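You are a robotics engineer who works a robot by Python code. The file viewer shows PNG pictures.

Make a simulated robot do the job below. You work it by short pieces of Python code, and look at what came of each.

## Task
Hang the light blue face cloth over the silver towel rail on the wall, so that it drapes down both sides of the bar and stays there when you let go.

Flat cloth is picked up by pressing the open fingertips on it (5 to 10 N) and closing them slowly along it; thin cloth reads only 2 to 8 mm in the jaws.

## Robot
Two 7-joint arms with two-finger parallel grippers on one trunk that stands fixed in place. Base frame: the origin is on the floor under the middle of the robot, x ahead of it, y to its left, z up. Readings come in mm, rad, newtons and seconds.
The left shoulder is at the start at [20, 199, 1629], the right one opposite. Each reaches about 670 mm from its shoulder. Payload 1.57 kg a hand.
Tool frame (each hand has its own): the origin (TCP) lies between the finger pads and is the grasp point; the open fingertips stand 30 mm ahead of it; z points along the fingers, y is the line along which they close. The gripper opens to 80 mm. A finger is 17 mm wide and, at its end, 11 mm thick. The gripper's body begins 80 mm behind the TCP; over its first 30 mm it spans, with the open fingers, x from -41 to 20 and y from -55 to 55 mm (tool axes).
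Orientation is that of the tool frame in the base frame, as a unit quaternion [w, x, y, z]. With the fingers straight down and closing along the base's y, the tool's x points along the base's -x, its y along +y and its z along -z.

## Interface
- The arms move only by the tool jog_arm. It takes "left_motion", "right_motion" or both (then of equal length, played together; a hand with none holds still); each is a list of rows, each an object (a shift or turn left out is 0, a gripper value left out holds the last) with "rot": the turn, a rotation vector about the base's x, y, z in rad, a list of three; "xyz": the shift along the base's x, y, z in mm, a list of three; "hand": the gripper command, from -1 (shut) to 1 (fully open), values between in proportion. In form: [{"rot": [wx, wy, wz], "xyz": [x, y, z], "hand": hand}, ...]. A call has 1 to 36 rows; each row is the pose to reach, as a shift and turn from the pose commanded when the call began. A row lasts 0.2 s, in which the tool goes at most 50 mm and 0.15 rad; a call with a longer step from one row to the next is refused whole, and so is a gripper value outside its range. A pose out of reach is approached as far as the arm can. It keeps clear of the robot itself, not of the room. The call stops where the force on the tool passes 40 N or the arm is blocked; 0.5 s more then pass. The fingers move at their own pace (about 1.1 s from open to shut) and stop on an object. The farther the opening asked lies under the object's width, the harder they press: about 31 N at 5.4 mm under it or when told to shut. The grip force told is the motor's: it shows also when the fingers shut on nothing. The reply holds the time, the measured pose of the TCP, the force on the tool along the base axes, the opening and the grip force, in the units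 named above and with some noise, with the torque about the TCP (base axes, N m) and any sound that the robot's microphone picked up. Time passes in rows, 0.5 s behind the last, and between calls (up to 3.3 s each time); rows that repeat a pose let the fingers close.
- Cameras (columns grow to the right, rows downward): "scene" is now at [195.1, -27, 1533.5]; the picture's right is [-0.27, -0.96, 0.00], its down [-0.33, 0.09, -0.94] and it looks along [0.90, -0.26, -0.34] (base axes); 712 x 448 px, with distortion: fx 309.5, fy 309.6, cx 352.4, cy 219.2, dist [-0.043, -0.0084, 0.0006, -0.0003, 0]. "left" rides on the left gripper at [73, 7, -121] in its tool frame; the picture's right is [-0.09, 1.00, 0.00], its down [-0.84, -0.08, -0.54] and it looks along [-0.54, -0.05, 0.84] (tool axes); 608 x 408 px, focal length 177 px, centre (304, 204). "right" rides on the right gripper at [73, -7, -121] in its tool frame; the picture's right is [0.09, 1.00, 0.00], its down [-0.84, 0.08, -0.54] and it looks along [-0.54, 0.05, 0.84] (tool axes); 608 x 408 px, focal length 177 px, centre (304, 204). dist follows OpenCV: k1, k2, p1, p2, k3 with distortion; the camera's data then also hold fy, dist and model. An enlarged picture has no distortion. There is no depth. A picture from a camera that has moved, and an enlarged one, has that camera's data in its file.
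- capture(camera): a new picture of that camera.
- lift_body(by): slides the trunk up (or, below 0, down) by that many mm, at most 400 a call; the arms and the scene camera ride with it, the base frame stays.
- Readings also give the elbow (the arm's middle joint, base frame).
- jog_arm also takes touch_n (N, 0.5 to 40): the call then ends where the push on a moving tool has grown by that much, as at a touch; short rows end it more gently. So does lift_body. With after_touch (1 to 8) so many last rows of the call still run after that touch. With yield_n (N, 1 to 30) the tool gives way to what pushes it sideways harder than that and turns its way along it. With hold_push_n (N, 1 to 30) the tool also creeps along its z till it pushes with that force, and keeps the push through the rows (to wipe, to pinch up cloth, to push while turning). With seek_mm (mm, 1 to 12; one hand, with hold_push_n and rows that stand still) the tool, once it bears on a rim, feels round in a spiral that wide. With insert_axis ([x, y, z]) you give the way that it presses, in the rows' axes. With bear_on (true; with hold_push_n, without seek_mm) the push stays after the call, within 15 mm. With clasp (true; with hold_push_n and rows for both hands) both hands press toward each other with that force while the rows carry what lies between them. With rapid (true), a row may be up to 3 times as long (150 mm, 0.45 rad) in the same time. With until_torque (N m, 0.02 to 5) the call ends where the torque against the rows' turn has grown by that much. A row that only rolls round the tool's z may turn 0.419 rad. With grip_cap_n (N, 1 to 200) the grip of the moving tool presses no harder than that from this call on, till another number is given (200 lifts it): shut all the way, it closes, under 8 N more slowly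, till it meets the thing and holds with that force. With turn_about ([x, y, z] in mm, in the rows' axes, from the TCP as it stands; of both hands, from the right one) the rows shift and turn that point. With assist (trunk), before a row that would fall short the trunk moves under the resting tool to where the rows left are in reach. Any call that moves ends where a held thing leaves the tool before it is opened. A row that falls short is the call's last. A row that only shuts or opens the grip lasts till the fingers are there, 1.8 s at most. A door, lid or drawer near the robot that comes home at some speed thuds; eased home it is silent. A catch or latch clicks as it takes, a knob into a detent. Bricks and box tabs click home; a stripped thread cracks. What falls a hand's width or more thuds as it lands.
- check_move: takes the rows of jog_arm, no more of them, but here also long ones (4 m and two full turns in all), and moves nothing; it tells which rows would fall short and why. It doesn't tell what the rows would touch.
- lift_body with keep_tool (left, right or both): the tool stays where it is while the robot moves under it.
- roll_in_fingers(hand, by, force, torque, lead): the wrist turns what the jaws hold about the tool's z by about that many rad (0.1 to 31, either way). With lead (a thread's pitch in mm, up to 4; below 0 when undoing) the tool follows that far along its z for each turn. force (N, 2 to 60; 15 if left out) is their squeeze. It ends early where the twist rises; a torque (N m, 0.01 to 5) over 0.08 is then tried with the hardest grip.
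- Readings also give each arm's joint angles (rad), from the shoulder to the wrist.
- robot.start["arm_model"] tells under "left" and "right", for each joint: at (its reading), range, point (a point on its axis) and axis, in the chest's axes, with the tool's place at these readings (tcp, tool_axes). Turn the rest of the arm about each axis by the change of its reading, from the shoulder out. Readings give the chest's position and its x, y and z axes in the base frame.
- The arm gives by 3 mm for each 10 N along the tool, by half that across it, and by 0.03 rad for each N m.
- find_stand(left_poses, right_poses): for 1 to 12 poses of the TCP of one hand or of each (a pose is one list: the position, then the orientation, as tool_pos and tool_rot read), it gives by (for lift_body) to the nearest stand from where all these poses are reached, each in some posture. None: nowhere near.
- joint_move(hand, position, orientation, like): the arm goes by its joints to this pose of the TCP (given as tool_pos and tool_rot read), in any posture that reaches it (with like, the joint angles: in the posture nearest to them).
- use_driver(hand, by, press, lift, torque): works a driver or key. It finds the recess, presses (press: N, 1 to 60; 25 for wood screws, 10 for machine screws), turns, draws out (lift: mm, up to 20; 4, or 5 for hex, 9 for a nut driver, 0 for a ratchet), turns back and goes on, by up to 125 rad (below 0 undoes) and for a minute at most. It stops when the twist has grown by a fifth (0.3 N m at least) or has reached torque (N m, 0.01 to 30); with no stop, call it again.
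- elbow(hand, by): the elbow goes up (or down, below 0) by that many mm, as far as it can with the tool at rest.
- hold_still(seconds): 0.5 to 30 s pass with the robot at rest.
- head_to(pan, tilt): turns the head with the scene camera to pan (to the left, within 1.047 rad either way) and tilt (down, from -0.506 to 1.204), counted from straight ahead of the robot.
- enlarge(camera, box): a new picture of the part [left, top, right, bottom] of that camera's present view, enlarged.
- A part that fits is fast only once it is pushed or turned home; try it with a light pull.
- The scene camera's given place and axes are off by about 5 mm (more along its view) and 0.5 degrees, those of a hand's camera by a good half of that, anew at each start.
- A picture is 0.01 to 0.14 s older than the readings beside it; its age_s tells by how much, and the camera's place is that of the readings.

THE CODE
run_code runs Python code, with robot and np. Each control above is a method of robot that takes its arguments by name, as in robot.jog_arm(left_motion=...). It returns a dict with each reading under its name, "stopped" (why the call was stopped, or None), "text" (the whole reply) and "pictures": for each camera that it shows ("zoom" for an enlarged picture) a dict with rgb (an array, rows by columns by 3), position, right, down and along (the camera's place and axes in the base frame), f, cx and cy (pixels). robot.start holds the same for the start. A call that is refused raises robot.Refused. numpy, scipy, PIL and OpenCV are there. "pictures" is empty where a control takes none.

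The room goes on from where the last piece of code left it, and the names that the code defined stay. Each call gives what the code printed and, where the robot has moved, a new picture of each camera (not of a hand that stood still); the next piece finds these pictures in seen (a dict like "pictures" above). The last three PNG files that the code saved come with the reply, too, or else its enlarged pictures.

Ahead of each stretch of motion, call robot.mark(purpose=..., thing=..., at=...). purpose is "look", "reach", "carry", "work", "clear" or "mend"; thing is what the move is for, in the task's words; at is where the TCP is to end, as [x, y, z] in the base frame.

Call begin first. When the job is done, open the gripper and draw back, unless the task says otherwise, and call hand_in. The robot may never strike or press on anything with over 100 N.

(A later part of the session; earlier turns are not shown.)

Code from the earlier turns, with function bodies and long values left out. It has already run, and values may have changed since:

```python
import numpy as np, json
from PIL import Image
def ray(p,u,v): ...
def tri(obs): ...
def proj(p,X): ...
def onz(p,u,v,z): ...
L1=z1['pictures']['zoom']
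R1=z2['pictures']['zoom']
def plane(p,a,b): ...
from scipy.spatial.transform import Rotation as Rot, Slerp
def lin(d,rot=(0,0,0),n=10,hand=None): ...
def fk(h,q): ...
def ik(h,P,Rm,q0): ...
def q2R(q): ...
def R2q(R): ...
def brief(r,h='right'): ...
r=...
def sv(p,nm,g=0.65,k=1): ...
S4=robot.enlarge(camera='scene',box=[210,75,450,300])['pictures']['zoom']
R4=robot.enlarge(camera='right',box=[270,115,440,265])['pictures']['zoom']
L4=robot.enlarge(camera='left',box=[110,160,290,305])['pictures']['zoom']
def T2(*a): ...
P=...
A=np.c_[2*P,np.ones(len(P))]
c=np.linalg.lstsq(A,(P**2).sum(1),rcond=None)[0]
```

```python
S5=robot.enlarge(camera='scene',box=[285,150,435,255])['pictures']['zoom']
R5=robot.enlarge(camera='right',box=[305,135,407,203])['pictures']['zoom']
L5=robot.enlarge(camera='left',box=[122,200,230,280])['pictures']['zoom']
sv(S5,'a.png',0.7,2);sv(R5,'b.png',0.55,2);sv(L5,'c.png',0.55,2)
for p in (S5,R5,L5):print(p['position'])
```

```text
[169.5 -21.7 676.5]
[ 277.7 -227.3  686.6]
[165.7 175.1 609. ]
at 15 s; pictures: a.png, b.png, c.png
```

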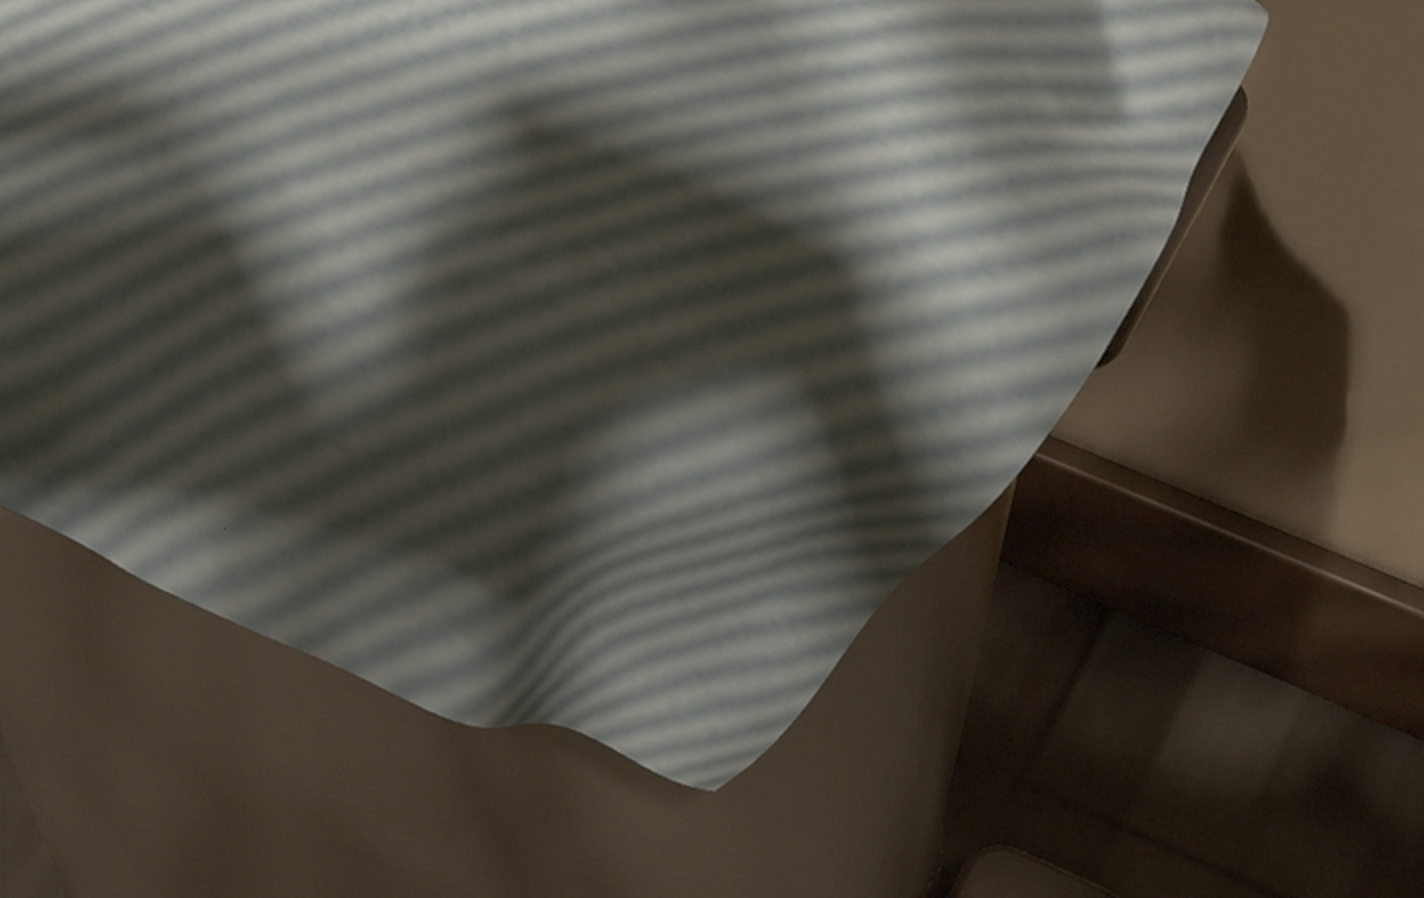

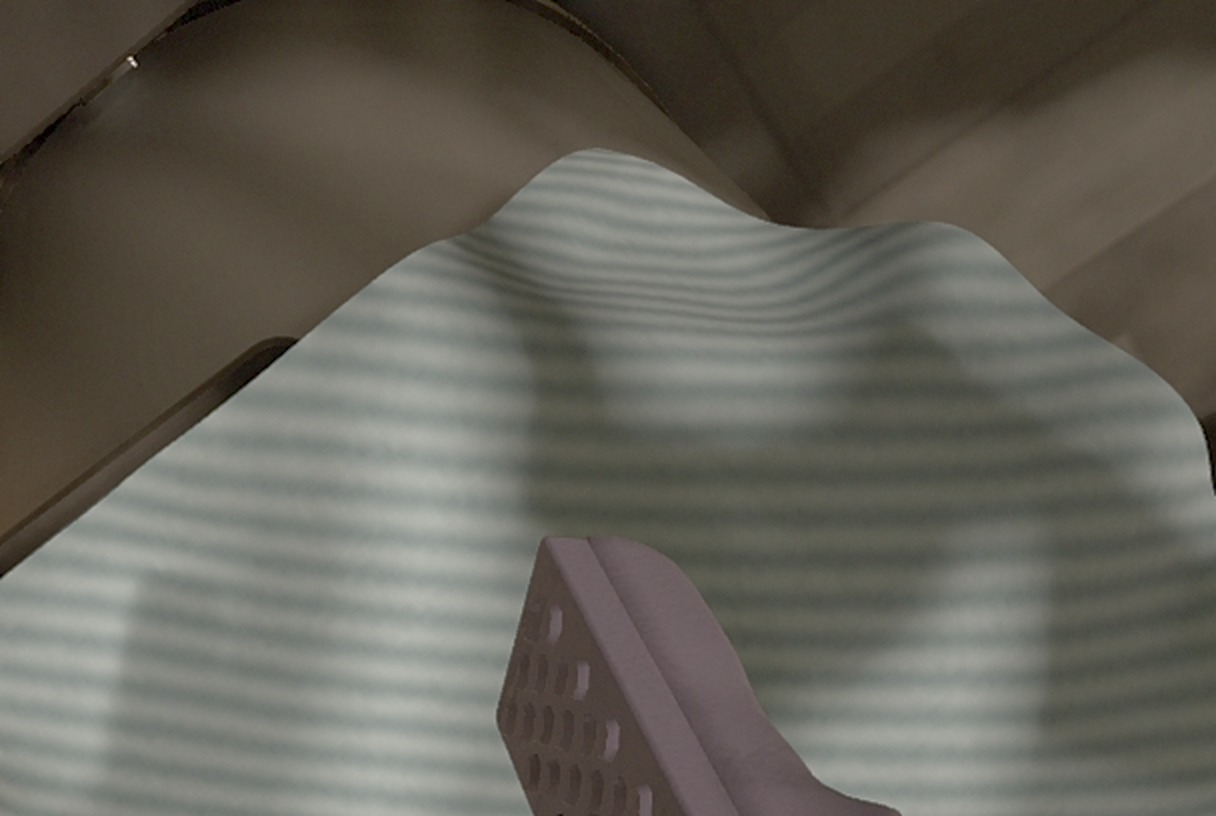

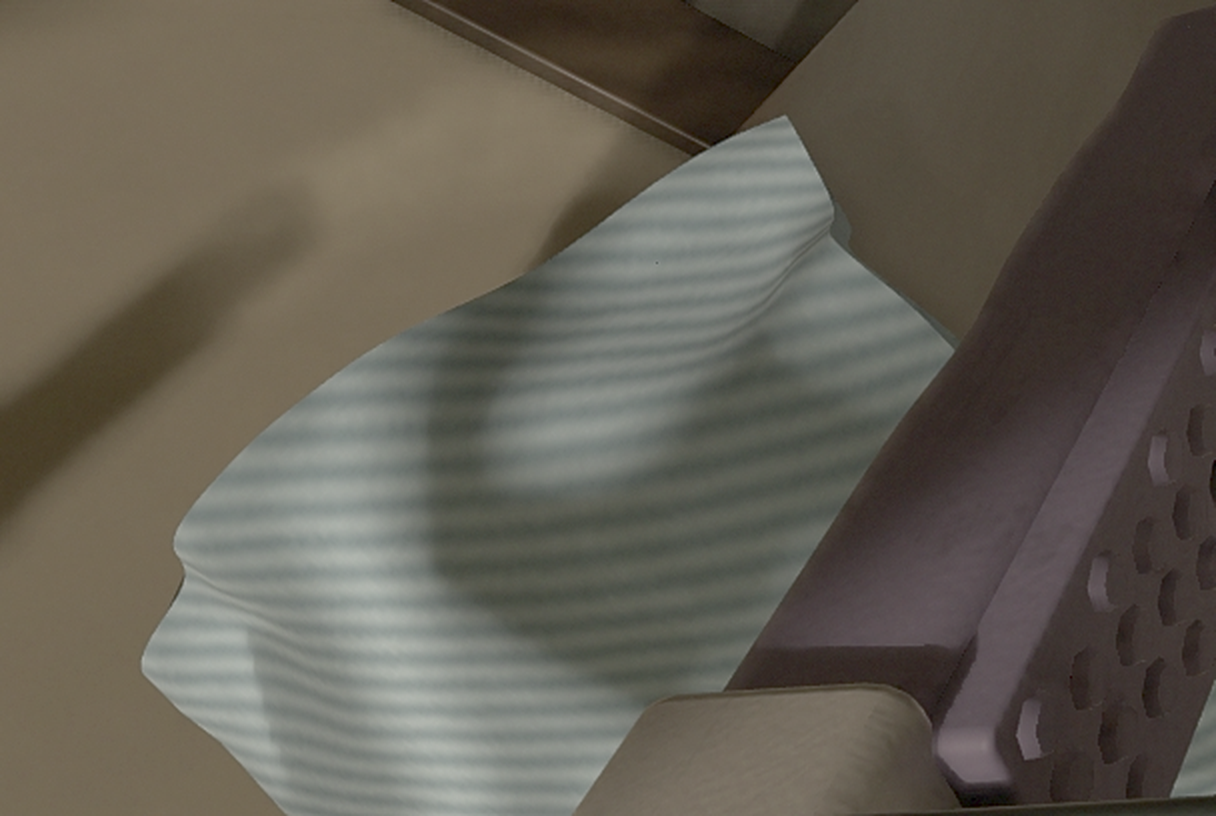

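```python
from scipy.ndimage import map_coordinates,gaussian_filter
def projN(p,X):
    d=X-np.array(p['position']);z=d@np.array(p['along'])
    return p['cx']+p['f']*(d@np.array(p['right']))/z,p['cy']+p.get('fy',p['f'])*(d@np.array(p['down']))/z
G={id(p):np.log(gaussian_filter(p['rgb'].astype(float).mean(2),1)+5) for p in (S5,R5,L5)}
def samp(p,X):
    u,v=projN(p,X);return map_coordinates(G[id(p)],[v,u],order=1,mode='nearest')
def ncc(a,b):
    a=a-a.mean(-1,keepdims=True);b=b-b.mean(-1,keepdims=True);return (a*b).sum(-1)/np.sqrt((a*a).sum(-1)*(b*b).sum(-1)+1e-9)
gx,gy=np.meshgrid(np.arange(-8,8.1,1),np.arange(-14,14.1,2));gx=gx.ravel();gy=gy.ravel()
Z,SX,SY=np.meshgrid(np.arange(335,405,1.),np.arange(-0.1,1.3,0.1),np.arange(-.6,.61,0.15),indexing='ij')
def h(x,y,pa,pb):
    X=np.stack(np.broadcast_arrays(x+gx,y+gy,Z[...,None]+SX[...,None]*gx+SY[...,None]*gy),-1)
    c=ncc(samp(pa,X),samp(pb,X));i=np.unravel_index(c.argmax(),c.shape)
    return '%3d(%.1f,%+.1f|%.2f)'%(Z[i],SX[i],SY[i],c[i])
for nm,pa,pb in(('RL',R5,L5),('SL',S5,L5),('SR',S5,R5)):
    print(nm)
    for x in (385,395,405,415,425,440):
        print(x,[h(x,y,pa,pb) for y in(-160,-140,-120,-100,-80,-60)])
print(T2((S5,1126,122),(R5,140,572),(L5,246,628)),T2((R5,140,572),(L5,246,628)))
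print(T2((S5,795,375),(R5,615,420),(L5,490,482)),T2((R5,615,420),(L5,490,482)))
```

```text
RL
385 ['356(1.2,-0.1|0.91)', '354(1.1,+0.2|0.83)', '400(1.2,+0.6|0.69)', '395(-0.1,+0.6|0.88)', '356(1.2,-0.1|0.93)', '352(1.1,-0.1|0.96)']
395 ['365(0.6,-0.1|0.84)', '364(0.9,+0.0|1.00)', '365(0.9,+0.2|0.98)', '366(0.9,+0.0|0.99)', '366(0.9,-0.1|0.99)', '361(0.7,-0.4|0.87)']
405 ['370(0.4,+0.0|0.98)', '371(0.6,+0.0|0.99)', '372(0.5,+0.0|0.98)', '373(0.5,+0.2|0.94)', '373(0.6,-0.1|0.93)', '404(0.7,-0.6|0.55)']
415 ['373(0.2,+0.2|0.96)', '375(0.2,+0.0|0.94)', '372(0.1,-0.3|0.82)', '386(1.0,-0.6|0.74)', '378(0.3,+0.0|0.86)', '404(-0.1,-0.6|0.77)']
425 ['375(0.2,+0.3|0.96)', '376(0.0,-0.1|0.85)', '371(-0.1,-0.6|0.81)', '392(0.2,-0.6|0.49)', '392(0.5,+0.6|0.70)', '400(-0.1,-0.6|0.74)']
440 ['378(0.3,+0.3|0.96)', '382(0.3,+0.2|0.72)', '368(-0.1,-0.6|0.90)', '363(-0.1,-0.1|0.34)', '387(-0.1,+0.5|0.58)', '365(0.0,+0.0|0.90)']
SL
385 ['348(0.1,+0.6|0.86)', '358(1.1,-0.6|0.88)', '360(1.2,-0.6|0.84)', '374(1.2,+0.0|0.76)', '355(-0.1,-0.3|0.86)', '346(-0.1,-0.6|0.69)']
395 ['368(0.6,-0.1|0.82)', '363(0.8,+0.0|0.87)', '376(-0.1,-0.3|0.92)', '348(-0.1,+0.6|0.81)', '354(0.1,+0.2|0.83)', '344(-0.1,-0.6|0.44)']
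405 ['368(0.4,+0.3|0.72)', '364(0.8,+0.6|0.87)', '380(0.6,-0.1|0.94)', '346(-0.1,+0.6|0.89)', '361(0.3,+0.6|0.53)', '404(-0.1,+0.6|0.36)']
415 ['377(0.0,+0.2|0.68)', '382(0.2,+0.2|0.87)', '384(0.2,+0.2|0.96)', '389(1.1,-0.4|0.93)', '384(-0.1,-0.1|0.65)', '403(-0.1,+0.6|0.36)']
425 ['379(0.2,+0.3|0.87)', '384(0.3,+0.2|0.98)', '385(0.3,+0.0|0.95)', '390(0.2,-0.1|0.93)', '391(0.7,+0.6|0.74)', '404(0.0,+0.2|0.44)']
440 ['381(-0.1,+0.3|0.87)', '388(0.3,+0.2|0.84)', '390(0.1,+0.0|0.88)', '382(-0.1,-0.6|0.53)', '390(-0.1,+0.6|0.89)', '340(1.2,+0.6|0.87)']
SR
385 ['348(-0.1,+0.6|0.91)', '338(1.2,-0.6|0.83)', '335(1.2,+0.6|0.69)', '364(1.2,+0.6|0.44)', '355(1.2,+0.6|0.85)', '342(0.6,-0.6|0.85)']
395 ['365(1.2,+0.3|0.89)', '348(1.0,+0.0|0.93)', '353(1.0,-0.6|0.87)', '350(1.2,-0.6|0.87)', '403(0.0,+0.2|0.86)', '344(0.5,-0.6|0.69)']
405 ['370(-0.1,+0.2|0.81)', '352(0.6,+0.0|0.93)', '360(0.3,-0.6|0.89)', '352(-0.1,-0.3|0.92)', '401(-0.1,+0.2|0.93)', '377(0.5,-0.3|0.90)']
415 ['352(0.2,+0.2|0.89)', '364(0.5,-0.6|0.88)', '360(0.0,-0.6|0.90)', '353(0.1,+0.0|0.84)', '399(-0.1,+0.5|0.93)', '380(0.1,-0.1|0.96)']
425 ['370(0.1,+0.5|0.90)', '374(0.1,+0.0|0.80)', '357(0.0,-0.3|0.88)', '390(0.0,-0.6|0.61)', '383(0.2,+0.0|0.92)', '381(0.2,+0.0|0.96)']
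440 ['372(0.1,+0.3|0.98)', '374(0.1,+0.0|0.85)', '353(-0.1,-0.6|0.87)', '400(-0.1,+0.0|0.58)', '379(-0.1,+0.6|0.75)', '381(0.1,+0.0|0.85)']
(array([ 430.2, -186.2,  362.9]), [5.4, 2.4, 3.5]) (array([ 431.2, -188. ,  365.6]), [0.3, 0.3])
(array([ 394.9, -115.5,  365. ]), [3.5, 2.2, 1.8]) (array([ 396. , -116.4,  366.6]), [0.6, 0.6])
at 15 s; pictures: none, as the robot has not moved
```

```python
import time
U=np.array([0.714,0.700,0]);U/=np.linalg.norm(U);N=np.array([-U[1],U[0],0]);UP=np.array([0,0,1.])
def W(u,n,z):return U*u+N*n+UP*z
def unz(P):P=np.array(P,float);return np.array([P@U,P@N,P[2]]).round(1)
def frame(z,x):
    z=np.array(z,float);z/=np.linalg.norm(z);x=np.array(x,float);x=x-z*(x@z);x/=np.linalg.norm(x);return Rot.from_matrix(np.c_[x,np.cross(z,x),z])
q0=np.array(r['right_joint angles'])
def tst(nm,P,R,cz,q=q0):
    q,e=ik('right',np.array(P)-[0,0,cz],R.as_matrix(),q);_,_,pts=fk('right',q)
    print(nm,cz,np.round(P),q.round(2),'err %.3f'%e,'elbow',unz(pts[3]+[0,0,cz]),'wrist',unz(pts[5]+[0,0,cz]));return q
C=np.array([515,-92,0.])
a=np.radians(14);z=-UP*np.cos(a)+U*np.sin(a);tip=C-U*92+UP*379
for cz in(830,760,700):tst('midedge',tip-30*z,frame(z,-U),cz)
a=np.radians(45);z=np.array([np.sin(a),0,-np.cos(a)])
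for cz in(830,760,700):tst('flap',np.array([385,-100,310])-30*z,frame(z,[-1,0,0]),cz)
for ang in(45,70):
  a=np.radians(ang);z=-UP*np.cos(a)-N*np.sin(a)
  for xn,x in(('camdown',-UP),('cam-u',-U),('cam+u',U),('camup',UP)):
    for cz in(1500,1630):
        q=tst(f'hang{ang}{xn}',W(-250,-575,1400)-30*z,frame(z,x),cz)
        q=tst(f'   low',W(-250,-440,1000)-30*z,frame(z,x),cz,q)
```

```text
midedge 830 [ 444. -161.  408.] [ 0.88  0.33 -1.08  0.79  1.06 -1.05 -0.43] err 0.000 elbow [ -29.7 -328.1  691.3] wrist [ 153.3 -426.2  611.9]
midedge 760 [ 444. -161.  408.] [ 0.95  0.48 -1.06  1.14  1.06 -1.27 -0.25] err 0.000 elbow [ -54.5 -352.7  640.6] wrist [ 153.3 -426.2  611.9]
midedge 700 [ 444. -161.  408.] [ 1.03  0.54 -1.01  1.3   1.1  -1.44 -0.17] err 0.000 elbow [ -60.3 -365.6  601. ] wrist [ 153.3 -426.2  611.9]
flap 830 [ 364. -100.  331.] [ 0.41  0.31 -1.39  1.17 -0.43 -0.84  1.68] err 0.000 elbow [ -88.4 -258.9  615.5] wrist [  83.7 -222.2  479.7]
flap 760 [ 364. -100.  331.] [ 0.42  0.47 -1.31  1.62 -0.27 -1.09  1.46] err 0.000 elbow [-114.6 -285.7  557.5] wrist [  83.7 -222.2  479.7]
flap 700 [ 364. -100.  331.] [ 0.48  0.55 -1.28  1.9  -0.15 -1.3   1.36] err 0.000 elbow [-120.2 -305.   511.1] wrist [  83.7 -222.2  479.7]
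hang45camdown 1500 [ 209. -570. 1421.] [ 1.51  2.21 -1.25  2.03  1.25 -1.17  0.68] err 0.000 elbow [-356.9 -218.1 1515.8] wrist [-250.  -405.3 1569.7]
   low 1500 [ 115. -474. 1021.] [ 0.16  1.18 -1.83  1.51 -0.6  -1.09  2.98] err 0.000 elbow [-265.  -315.7 1386.9] wrist [-250.  -270.3 1169.8]
hang45camdown 1630 [ 209. -570. 1421.] [-0.27  0.52  1.14  2.04  0.56 -1.52  0.07] err 0.000 elbow [-251.4 -226.5 1437.8] wrist [-250.  -405.3 1569.7]
   low 1630 [ 115. -474. 1021.] [-0.11  0.32  0.44  0.23  0.03  0.4   0.46] err 0.241 elbow [-184.5 -216.5 1404.8] wrist [-239.4 -272.5 1196.8]
hang45cam-u 1500 [ 209. -570. 1421.] [ 1.37  2.24 -1.2   2.03  1.29 -1.07 -0.85] err 0.000 elbow [-356.1 -213.1 1535.3] wrist [-249.9 -405.3 1569.7]
   low 1500 [ 115. -474. 1021.] [ 0.11  1.19 -1.76  1.51 -0.61 -1.08  1.39] err 0.000 elbow [-268.3 -313.  1387.2] wrist [-250.  -270.3 1169.8]
hang45cam-u 1630 [ 209. -570. 1421.] [ 0.78  2.17 -1.49  2.04  0.52 -0.47  0.07] err 0.000 elbow [-329.6 -253.3 1711.1] wrist [-249.9 -405.3 1569.7]
   low 1630 [ 115. -474. 1021.] [ 0.06  0.46 -2.07  0.23 -0.56 -0.62  1.91] err 0.240 elbow [-184.5 -216.7 1404.9] wrist [-239.4 -272.5 1196.8]
hang45cam+u 1500 [ 209. -570. 1421.] [ 0.03  0.89  1.19  2.03  0.63 -2.01  1.67] err 0.000 elbow [-256.4 -309.4 1369.2] wrist [-250.  -405.3 1569.7]
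   low 1500 [ 115. -474. 1021.] [-0.47 -0.11  0.95  1.51  0.8  -0.44  0.97] err 0.000 elbow [-190.6  -86.2 1279.3] wrist [-250.  -270.3 1169.7]
hang45cam+u 1630 [ 209. -570. 1421.] [ 0.12  0.37  1.23  2.04  0.33 -1.69  1.28] err 0.000 elbow [-178.8 -258.2 1418.9] wrist [-250.  -405.3 1569.7]
   low 1630 [ 115. -474. 1021.] [ 0.07  0.27  2.17  0.23  1.18 -0.55 -0.87] err 0.241 elbow [-184.3 -216.5 1404.7] wrist [-239.5 -272.5 1196.8]
hang45camup 1500 [ 209. -570. 1421.] [ 1.24  2.28 -1.16  2.03  1.33 -0.98 -2.4 ] err 0.000 elbow [-353.4 -209.1 1554. ] wrist [-249.9 -405.2 1569.6]
   low 1500 [ 115. -474. 1021.] [ 0.06  1.19 -1.69  1.51 -0.62 -1.07 -0.2 ] err 0.000 elbow [-271.1 -310.5 1387.3] wrist [-250.  -270.3 1169.7]
hang45camup 1630 [ 209. -570. 1421.] [ 0.2   2.24 -1.26  2.04 -0.12 -0.38 -0.59] err 0.000 elbow [-280.  -289.3 1757. ] wrist [-250.  -405.2 1569.6]
   low 1630 [ 115. -474. 1021.] [ 0.02  0.47 -1.78  0.23 -0.8  -0.6   0.3 ] err 0.241 elbow [-184.5 -216.7 1404.9] wrist [-239.4 -272.5 1196.8]
hang70camdown 1500 [ 204. -565. 1410.] [ 1.71  2.47 -1.69  2.33  0.48 -0.76  1.09] err 0.000 elbow [-364.2 -158.9 1473.7] wrist [-250.  -349.5 1482.1]
   low 1500 [ 110. -469. 1010.] [-0.34  0.66 -1.01  0.86 -1.16 -1.25  3.  ] err 0.003 elbow [-254.5 -210.3 1304.6] wrist [-249.9 -214.5 1082.4]
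hang70camdown 1630 [ 204. -565. 1410.] [-0.51  0.2   1.06  2.11  0.51 -0.72  0.07] err 0.000 elbow [-246.1 -135.2 1423.1] wrist [-250.  -349.5 1482.1]
   low 1630 [ 110. -469. 1010.] [-0.14  0.2   0.68  0.23  0.05  0.72  0.24] err 0.770 elbow [-176.9 -192.9 1397.9] wrist [-224.8 -227.1 1183.6]
hang70cam-u 1500 [ 204. -565. 1410.] [ 1.12  2.45 -1.55  2.33  0.07 -0.62  0.27] err 0.000 elbow [-353.2 -175.3 1573.8] wrist [-250.  -349.5 1482.1]
   low 1500 [ 110. -469. 1010.] [-0.02  0.7  -1.81  0.86 -0.62 -1.46  1.61] err 0.001 elbow [-226.3 -245.8 1301. ] wrist [-250.  -214.5 1082.2]
hang70cam-u 1630 [ 204. -565. 1410.] [ 0.36  1.96 -1.61  2.11 -0.62 -1.12  1.2 ] err 0.000 elbow [-304.4 -303.6 1692.7] wrist [-250.  -349.5 1482.1]
   low 1630 [ 110. -469. 1010.] [-0.03  0.37 -1.77  0.23 -0.62 -0.93  1.73] err 0.770 elbow [-176.9 -193.  1397.9] wrist [-224.9 -227.1 1183.6]
hang70cam+u 1500 [ 204. -565. 1410.] [ 0.41  0.33  1.4   2.33  0.4  -1.72  1.06] err 0.000 elbow [-132.7 -292.6 1302. ] wrist [-250.  -349.5 1482.1]
   low 1500 [ 110. -469. 1010.] [ 0.17  0.    2.32  0.86  1.26 -1.2  -0.77] err 0.001 elbow [-121.5 -186.6 1261.3] wrist [-250.1 -214.5 1082.2]
hang70cam+u 1630 [ 204. -565. 1410.] [-0.    0.01  1.37  2.11  0.63 -1.05  1.01] err 0.000 elbow [-140.4 -178.9 1390.9] wrist [-250.  -349.5 1482.1]
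   low 1630 [ 110. -469. 1010.] [ 0.01  0.17  2.08  0.23  1.64 -0.83 -1.16] err 0.771 elbow [-176.9 -192.9 1397.9] wrist [-224.9 -227.1 1183.6]
hang70camup 1500 [ 204. -565. 1410.] [ 0.33  2.51 -1.38  2.33 -0.51 -0.78 -0.28] err 0.000 elbow [-275.8 -234.3 1670.4] wrist [-250.  -349.5 1482. ]
   low 1500 [ 110. -469. 1010.] [-0.12  0.71 -1.56  0.86 -0.79 -1.41 -0.03] err 0.000 elbow [-237.1 -236.7 1302.9] wrist [-250.  -214.5 1082.1]
hang70camup 1630 [ 204. -565. 1410.] [ 0.04  1.97 -1.39  2.11 -0.6  -1.2  -0.25] err 0.000 elbow [-284.6 -322.  1699.9] wrist [-250.  -349.5 1482. ]
   low 1630 [ 110. -469. 1010.] [-0.04  0.37 -1.68  0.23 -0.7  -0.93  0.15] err 0.770 elbow [-176.9 -193.  1397.9] wrist [-224.8 -227.  1183.6]
at 15 s; pictures: none, as the robot has not moved
```

```python
import scipy.sparse as sp
from PIL import ImageDraw
class Cl:
    def __init__(S,n=16,L=0.305,c=0.022):
        S.n=n;h=L/(n-1);S.h=h;I=np.arange(n*n).reshape(n,n);S.I=I
        g=np.stack(np.meshgrid(np.arange(n)*h,np.arange(n)*h,indexing='ij'),-1).reshape(-1,2);S.g=g
        E=np.r_[np.c_[I[:-1].ravel(),I[1:].ravel()],np.c_[I[:,:-1].ravel(),I[:,1:].ravel()]]
        Dg=np.r_[np.c_[I[:-1,:-1].ravel(),I[1:,1:].ravel()],np.c_[I[1:,:-1].ravel(),I[:-1,1:].ravel()]]
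        S.k=np.r_[np.full(len(E),2e5),np.full(len(Dg),3e4)];E=np.r_[E,Dg];m=len(E)
        S.A=sp.csr_matrix((np.r_[np.ones(m),-np.ones(m)],(np.r_[np.arange(m),np.arange(m)],np.r_[E[:,0],E[:,1]])));S.AT=S.A.T.tocsr()
        S.l0=np.linalg.norm(S.A@g,axis=1)
        d2=sp.diags([1,-2,1],[0,1,2],shape=(n-2,n));d1=sp.diags([-1,1],[0,1],shape=(n-1,n));e=sp.eye(n)
        a,b,t=sp.kron(d2,e),sp.kron(e,d2),sp.kron(d1,d1)
        S.B=((a.T@a+b.T@b+2*t.T@t)*(c**3*9.81/h**4)).tocsr()
    def run(S,T,pin,fn,damp=6,dt=8e-4,coll=None):
        for i in range(int(T/dt)):
            d=S.A@S.x;l=np.sqrt((d*d).sum(1))
            F=-S.AT@(d*(S.k*(l-S.l0)/l)[:,None])-S.B@S.x;F[:,2]-=9.81
            S.v=(S.v+dt*F)*(1-damp*dt);S.x=S.x+dt*S.v
            if coll:coll(S)
            if pin is not None:S.x[pin]=fn(i*dt/T);S.v[pin]=0
def draw(cs,nm):
    im=Image.new('RGB',(1200,480*len(cs)),'white');D=ImageDraw.Draw(im)
    for j,(x,n) in enumerate(cs):
        X=(x-[*x[:,:2].mean(0),x[:,2].max()]).reshape(n,n,3)*1000
        for k,(a,b,oy) in enumerate(((0,2,20),(1,2,20),(0,1,240))):
            P=np.stack([200+400*k+X[...,a],480*j+oy-X[...,b]],-1)
            for i in range(n):
                col='red' if i in(0,n-1) else 'gray'
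                D.line([tuple(p) for p in P[i]],fill=col);D.line([tuple(p) for p in P[:,i]],fill=col)
    im.save(nm)
def hang(p0,dirn,w=0.04,c=0.022):
    S=Cl(c=c);dirn=np.array(dirn)/np.linalg.norm(dirn);a=(S.g-p0)@dirn;b=(S.g-p0)@[-dirn[1],dirn[0]]
    S.x=np.c_[a,b,0*a]+np.random.randn(len(a),3)*1e-5;S.v=0*S.x
    pin=np.where((abs(a)<0.0145)&(abs(b)<w))[0]
    def fn(t):
        th=min(1,t*2)*1.5;return np.c_[a[pin],b[pin]*np.cos(th),(w-abs(b[pin]))*np.sin(th)]
    def fl(S):m=S.x[:,2]<0;S.x[m,2]=0;S.v[m]*=0.98;S.v[m,2]=0
    S.run(1,pin,fn,coll=fl);S.run(2,pin,lambda t:fn(1)+[0,0,0.5*t],coll=fl);S.run(2,pin,lambda t:fn(1)+[0,0,0.5]);S.pin=pin;return S
t0=time.time()
A1=hang([0.031,0.1525],[1,0]);A2=hang([0.092,0.092],[1,1]);A3=hang([0.025,0.025],[1,1])
draw([(A.x,A.n) for A in(A1,A2,A3)],'a.png');print(time.time()-t0)
```

```text
3.115767240524292
at 15 s; pictures: a.png
```

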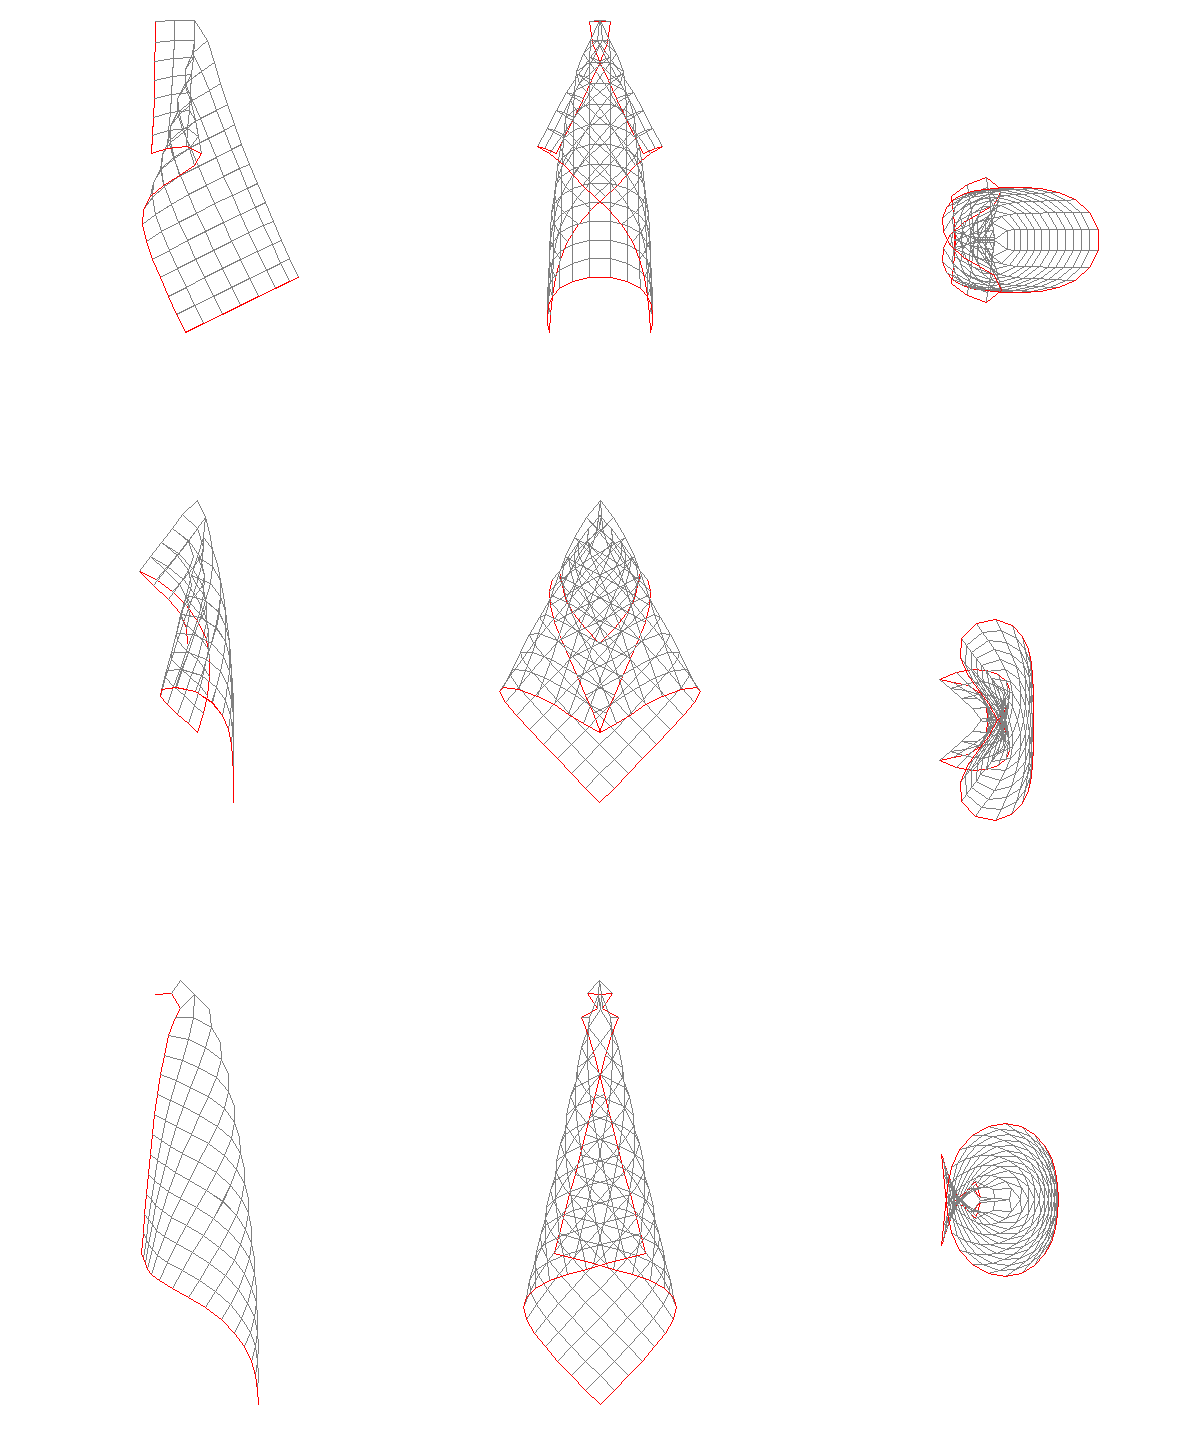

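```python
import copy
def mkcoll(S,mu):
    # wall x=0.067, rail axis along y at x=0,z=0
    def fr(S,m,nn):
        vn=(S.v[m]*nn).sum(1);vt=S.v[m]-vn[:,None]*nn;j=np.maximum(-vn,0);sp_=np.linalg.norm(vt,axis=1)+1e-12
        k=np.maximum(0,1-mu*j/sp_)[:,None];S.x[m]-=8e-4*vt*(1-k);S.v[m]=vt*k+np.maximum(vn,0)[:,None]*nn
    def c(S):
        m=S.x[:,0]>0.065
        if m.any():S.x[m,0]=0.065;fr(S,m,np.tile([-1.,0,0],(m.sum(),1)))
        d=S.x*[1,0,1];l=np.sqrt((d*d).sum(1));m=l<0.014
        if m.any():nn=d[m]/l[m,None];S.x[m]+=nn*(0.014-l[m,None]);fr(S,m,nn)
    return c
def drape(A,H,mu,xg=0.04,yaw=0):
    S=copy.deepcopy(A);c=mkcoll(S,mu);S.x=Rot.from_rotvec([0,0,yaw]).apply(S.x-[0,0,0.5]);loc=S.x[S.pin].copy();top=-S.x[:,2].min()+0.03
    S.x+=[-0.08,0,top];out=[]
    def seg(T,f):S.run(T,S.pin,lambda t:loc+f(t),coll=c,damp=3)
    seg(1.5,lambda t:[-0.08+(xg+0.08)*t,0,top]);seg(3,lambda t:[xg,0,top+(H-top)*t]);out.append(S.x.copy())
    seg(2,lambda t:[xg+(-0.8*H-xg)*np.sin(t*np.pi/2),0,0.01+(H-0.01)*np.cos(t*np.pi/2)])
    S.run(2,None,None,coll=c,damp=3);out.append(S.x.copy());return out
t0=time.time();res={}
for c in(0.015,0.025):
  for nm,p0,d,Hs in(('mid',[0.031,0.1525],[1,0],(0.11,0.07)),('near',[0.092,0.092],[1,1],(0.1,0.06,0.03)),('corner',[0.025,0.025],[1,1],(0.18,0.13))):
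    A=hang(p0,d,c=c)
    for H in Hs:
      o=[]
      for mu in(0.3,0.9):
        x=drape(A,H,mu);res[c,nm,H,mu]=x;f=x[1];b=f[:,0]>0
        o.append('FELL' if f[:,2].max()<-0.05 else 'back %.2f zb %d zf %d top %d'%(b.mean(),1000*f[b,2].min(),1000*f[~b,2].min(),1000*f[:,2].max()))
      print(c,nm,H,o)
print(time.time()-t0)
```

```text
0.015 mid 0.11 ['FELL', 'back 0.52 zb -194 zf -145 top 27']
0.015 mid 0.07 ['FELL', 'FELL']
0.015 near 0.1 ['back 0.59 zb -244 zf -151 top 35', 'back 0.61 zb -190 zf -82 top 34']
0.015 near 0.06 ['FELL', 'FELL']
0.015 near 0.03 ['FELL', 'FELL']
0.015 corner 0.18 ['back 0.59 zb -214 zf -242 top 13', 'back 0.57 zb -94 zf -145 top 48']
0.015 corner 0.13 ['FELL', 'back 0.70 zb -272 zf -315 top 28']
0.025 mid 0.11 ['back 0.56 zb -158 zf -116 top 12', 'back 0.53 zb -127 zf -139 top 20']
0.025 mid 0.07 ['FELL', 'back 0.56 zb -145 zf -159 top 35']
0.025 near 0.1 ['back 0.67 zb -263 zf -145 top 18', 'back 0.65 zb -194 zf -123 top 25']
0.025 near 0.06 ['FELL', 'FELL']
0.025 near 0.03 ['FELL', 'FELL']
0.025 corner 0.18 ['FELL', 'back 0.62 zb -154 zf -187 top 24']
0.025 corner 0.13 ['FELL', 'back 0.61 zb -270 zf -160 top 13']
90.7257719039917
at 15 s; pictures: none, as the robot has not moved
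```

```python
t0=time.time()
for c in(0.015,0.025):
  for nm,p0,d,Hs in(('mid',[0.031,0.1525],[1,0],(0.13,0.15)),('near',[0.092,0.092],[1,1],(0.115,0.135,0.155)),('corner',[0.025,0.025],[1,1],(0.21,))):
    A=hang(p0,d,c=c)
    for H in Hs:
      o=[]
      for mu in(0.3,0.9):
        x=drape(A,H,mu);res[c,nm,H,mu]=x;f=x[1];b=f[:,0]>0
        o.append('FELL %.3f'%f[:,0].mean() if f[:,2].max()<-0.05 else 'back %.2f zb %d zf %d top %d'%(b.mean(),1000*f[b,2].min(),1000*f[~b,2].min(),1000*f[:,2].max()))
      print(c,nm,H,o)
print(time.time()-t0)
draw([(x,16) for x in res[0.025,'near',0.135,0.9]+res[0.015,'near',0.135,0.9][1:]],'a.png')
draw([(x,16) for x in res[0.025,'mid',0.13,0.9]+res[0.015,'mid',0.13,0.9][1:]],'b.png')
```

```text
0.015 mid 0.13 ['back 0.54 zb -173 zf -170 top 25', 'back 0.41 zb -157 zf -136 top 26']
0.015 mid 0.15 ['back 0.54 zb -147 zf -145 top 13', 'back 0.41 zb -148 zf -155 top 32']
0.015 near 0.115 ['back 0.70 zb -232 zf -174 top 13', 'back 0.62 zb -179 zf -82 top 14']
0.015 near 0.135 ['back 0.52 zb -158 zf -186 top 13', 'back 0.60 zb -167 zf -174 top 14']
0.015 near 0.155 ['back 0.41 zb -146 zf -241 top 20', 'back 0.50 zb -154 zf -196 top 13']
0.015 corner 0.21 ['back 0.56 zb -202 zf -187 top 13', 'back 0.51 zb -134 zf -186 top 13']
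0.025 mid 0.13 ['back 0.50 zb -140 zf -130 top 13', 'back 0.49 zb -142 zf -143 top 13']
0.025 mid 0.15 ['back 0.44 zb -115 zf -152 top 11', 'back 0.44 zb -149 zf -149 top 13']
0.025 near 0.115 ['back 0.60 zb -191 zf -150 top 22', 'back 0.59 zb -173 zf -145 top 23']
0.025 near 0.135 ['back 0.54 zb -158 zf -179 top 13', 'back 0.53 zb -168 zf -158 top 14']
0.025 near 0.155 ['back 0.40 zb -133 zf -212 top 13', 'back 0.42 zb -198 zf -187 top 15']
0.025 corner 0.21 ['back 0.47 zb -192 zf -174 top 14', 'back 0.52 zb -146 zf -194 top 17']
75.48941946029663
at 15 s; pictures: a.png, b.png
```

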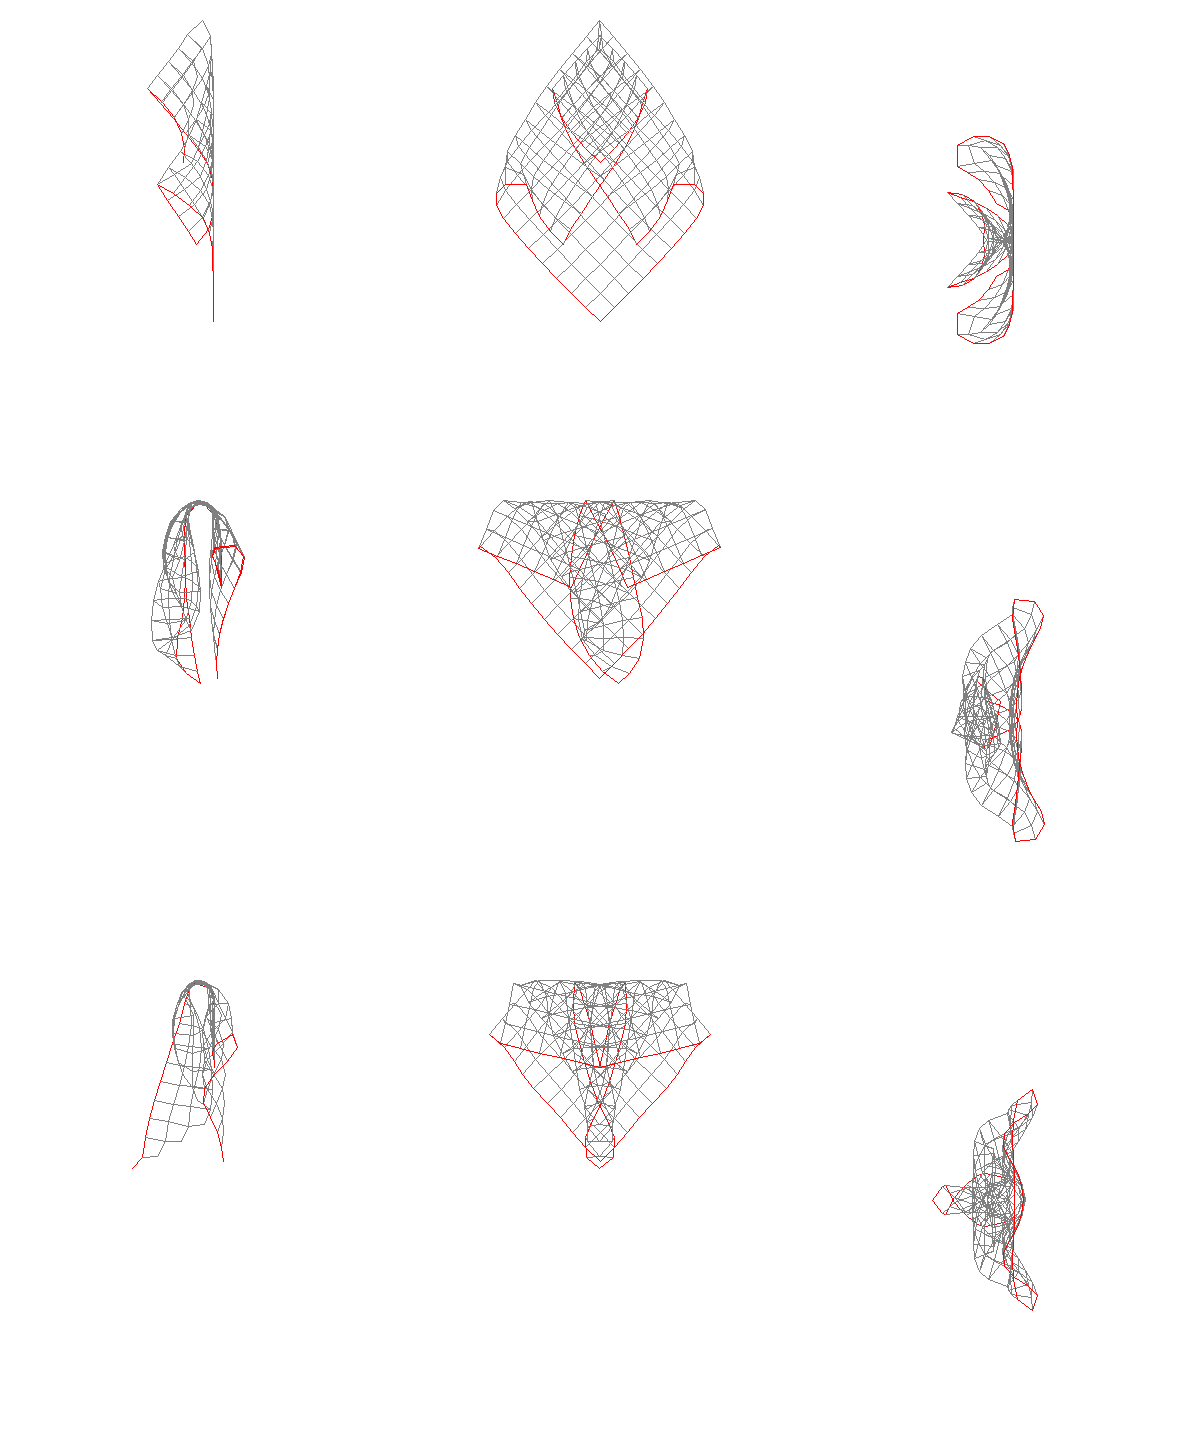

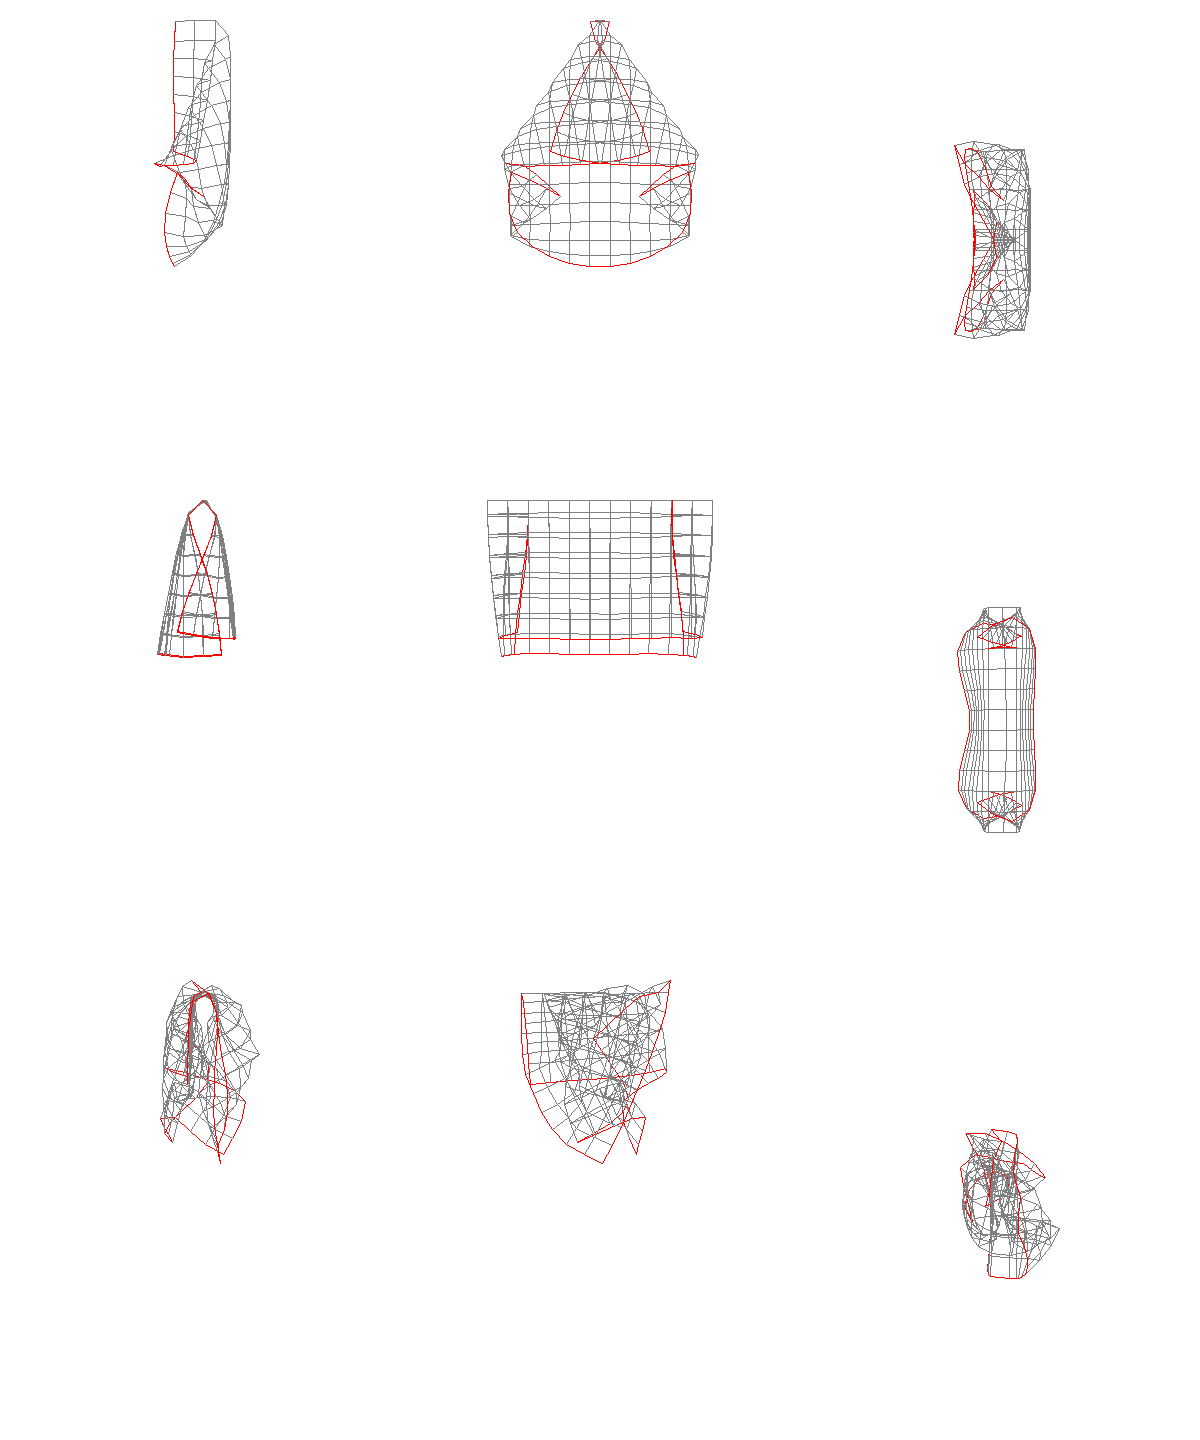

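```python
cur=r
def path(poses,ns,hand=None,ease=True,cur_=None):
    """smooth path of the right hand through poses [(P,R)], n rows in all"""
    from scipy.interpolate import PchipInterpolator
    c=cur_ or cur;P0=np.array(c['right_tool_pos']);R0_=q2R(c['right_tool_rot'])
    Ps=np.array([P0]+[p for p,_ in poses]);Rs=Rot.concatenate([R0_]+[q for _,q in poses])
    d=np.maximum(np.linalg.norm(np.diff(Ps,axis=0),axis=1),250*(Rs[1:]*Rs[:-1].inv()).magnitude())+1e-6
    k=np.r_[0,np.cumsum(d)]/d.sum();k[-1]=1;f=PchipInterpolator(k,Ps);sl=Slerp(k,Rs);rows=[]
    for i in range(1,ns+1):
        t=i/ns;a=min(1,0.3*t+0.7*t*t*(3-2*t)) if ease else t
        row={'xyz':(f(a)-P0).tolist(),'rot':(sl(a)*R0_.inv()).as_rotvec().tolist()}
        if hand is not None:row['hand']=hand
        rows.append(row)
    return rows
a=np.radians(13);zg=np.array([np.sin(a),0,-np.cos(a)]);Rg=frame(zg,[-1,0,0]);tip=np.array([421,-96,379.])
pre=tip-52*zg
rows=path([(tip-95*zg+[-5,-20,0],Rg),(pre,Rg)],9,hand=0.75)
print(robot.check_move(right_motion=path([(pre,Rg),(tip-20*zg,Rg)],10))['text'])
robot.mark(purpose='reach',thing='light blue face cloth',at=(tip-30*zg).tolist())
cur=robot.jog_arm(right_motion=rows);brief(cur)
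```

```text
every row is in reach
stopped None t 17.4
  tool_pos [408.1, -97.9, 432.5]
  tool_rot [0.112, 0.0, 0.994, 0.0]
  wrist_force [0.6, 0.0, 0.0]
  width 70.0
  finger_force 0.2
  joint angles [0.808, 0.288, -1.134, 1.239, 0.663, -1.323, 0.853]
  elbow [196.7, -242.4, 675.1]
  chest [0.3, -1.7, 830.4]
at 17 s; pictures: scene, right
```

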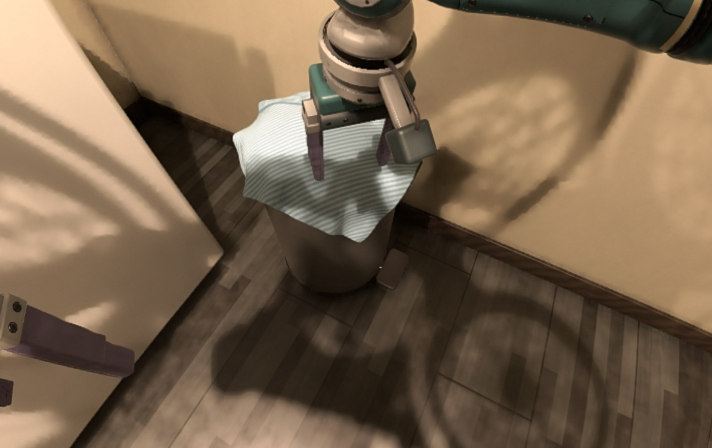

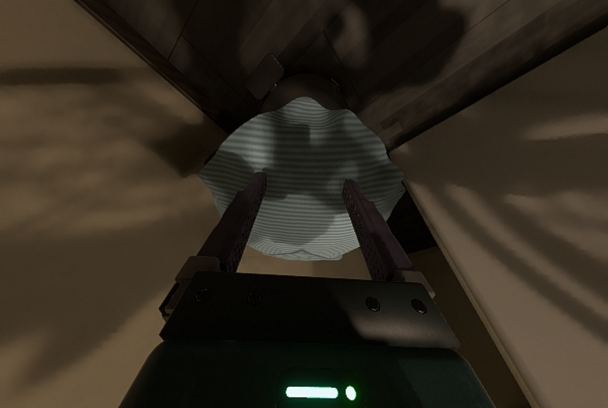

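```python
print(proj(seen['right'],tip),proj(seen['right'],[383,-96,352]))
rows=[{'xyz':(zg*d+np.array([0,1.5,0])*min(1,d/15)).tolist()} for d in (4,9,14,18,21,23.5,26,28,30,32,34,36,38,40)]
cur=robot.jog_arm(right_motion=rows,touch_n=4);brief(cur);print(cur['right_torque'])
```

```text
[305.85972603 172.2244699 ] [309.8355709  125.81764765]
stopped stopped in row 8 (right hand): the force on the tool changed by as much as was asked; the commanded pose now lies on the row's line, as far along as the tool got t 19.6
  tool_pos [414.3, -95.3, 406.4]
  tool_rot [0.113, 0.0, 0.994, 0.001]
  wrist_force [-1.2, -0.1, 0.5]
  width 70.0
  finger_force 0.0
  joint angles [0.796, 0.22, -1.143, 1.07, 0.649, -1.216, 0.801]
  elbow [197.1, -228.4, 671.7]
  chest [0.2, -1.6, 830.4]
[0.03, -0.01, 0.03]
at 20 s; pictures: scene, right
```

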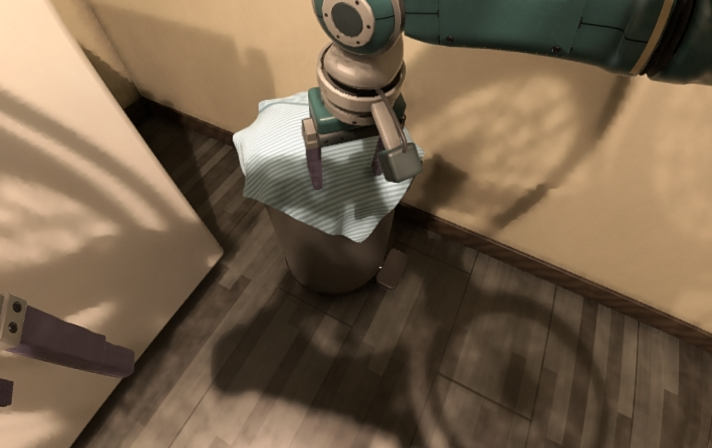

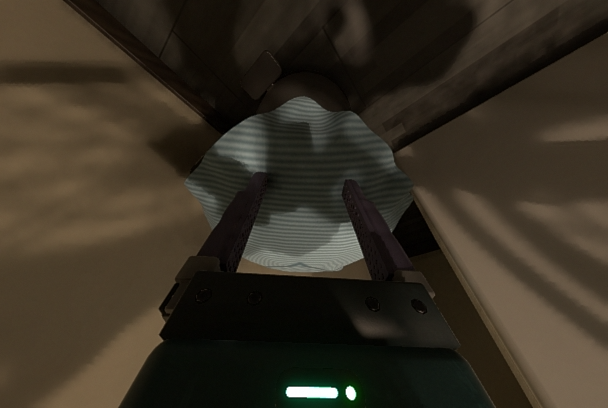

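```python
robot.mark(purpose='work',thing='light blue face cloth',at=cur['right_tool_pos'])
rows=[{'hand':0.75}]*4+[{'hand':float(v)} for v in np.linspace(0.75,-1,13)[1:]]+[{'hand':-1}]*2
cur=robot.jog_arm(right_motion=rows,hold_push_n=6);brief(cur);print(cur['text'][-400:])
S6=robot.enlarge(camera='scene',box=[220,80,450,260])['pictures']['zoom'];sv(S6,'a.png',0.7)
```

```text
stopped None t 26.5
  tool_pos [414.8, -93.5, 408.6]
  tool_rot [0.113, 0.0, 0.994, 0.002]
  wrist_force [-0.5, -0.4, 5.5]
  width 8.7
  finger_force 18.4
  joint angles [0.796, 0.22, -1.134, 1.072, 0.651, -1.222, 0.798]
  elbow [197.1, -228.4, 671.7]
  chest [0.5, -1.8, 830.4]
ht_width: 8.7
right_finger_force: 18.4
right_joint angles: [0.796, 0.22, -1.134, 1.072, 0.651, -1.222, 0.798]
right_elbow: [197.1, -228.4, 671.7]
right joints allow a turn about the tool's z of: [2.793, -4.014]
trunk travel left (down, up): [-205.0, 1035.0]
chest position: [0.5, -1.8, 830.4]
chest axes: [[1.0, 0.0, 0.0002], [0.0, 1.0, -0.0002], [-0.0002, 0.0002, 1.0]]
head pan, tilt: [-0.302, 1.0]
at 27 s; pictures: scene, right, a.png
```

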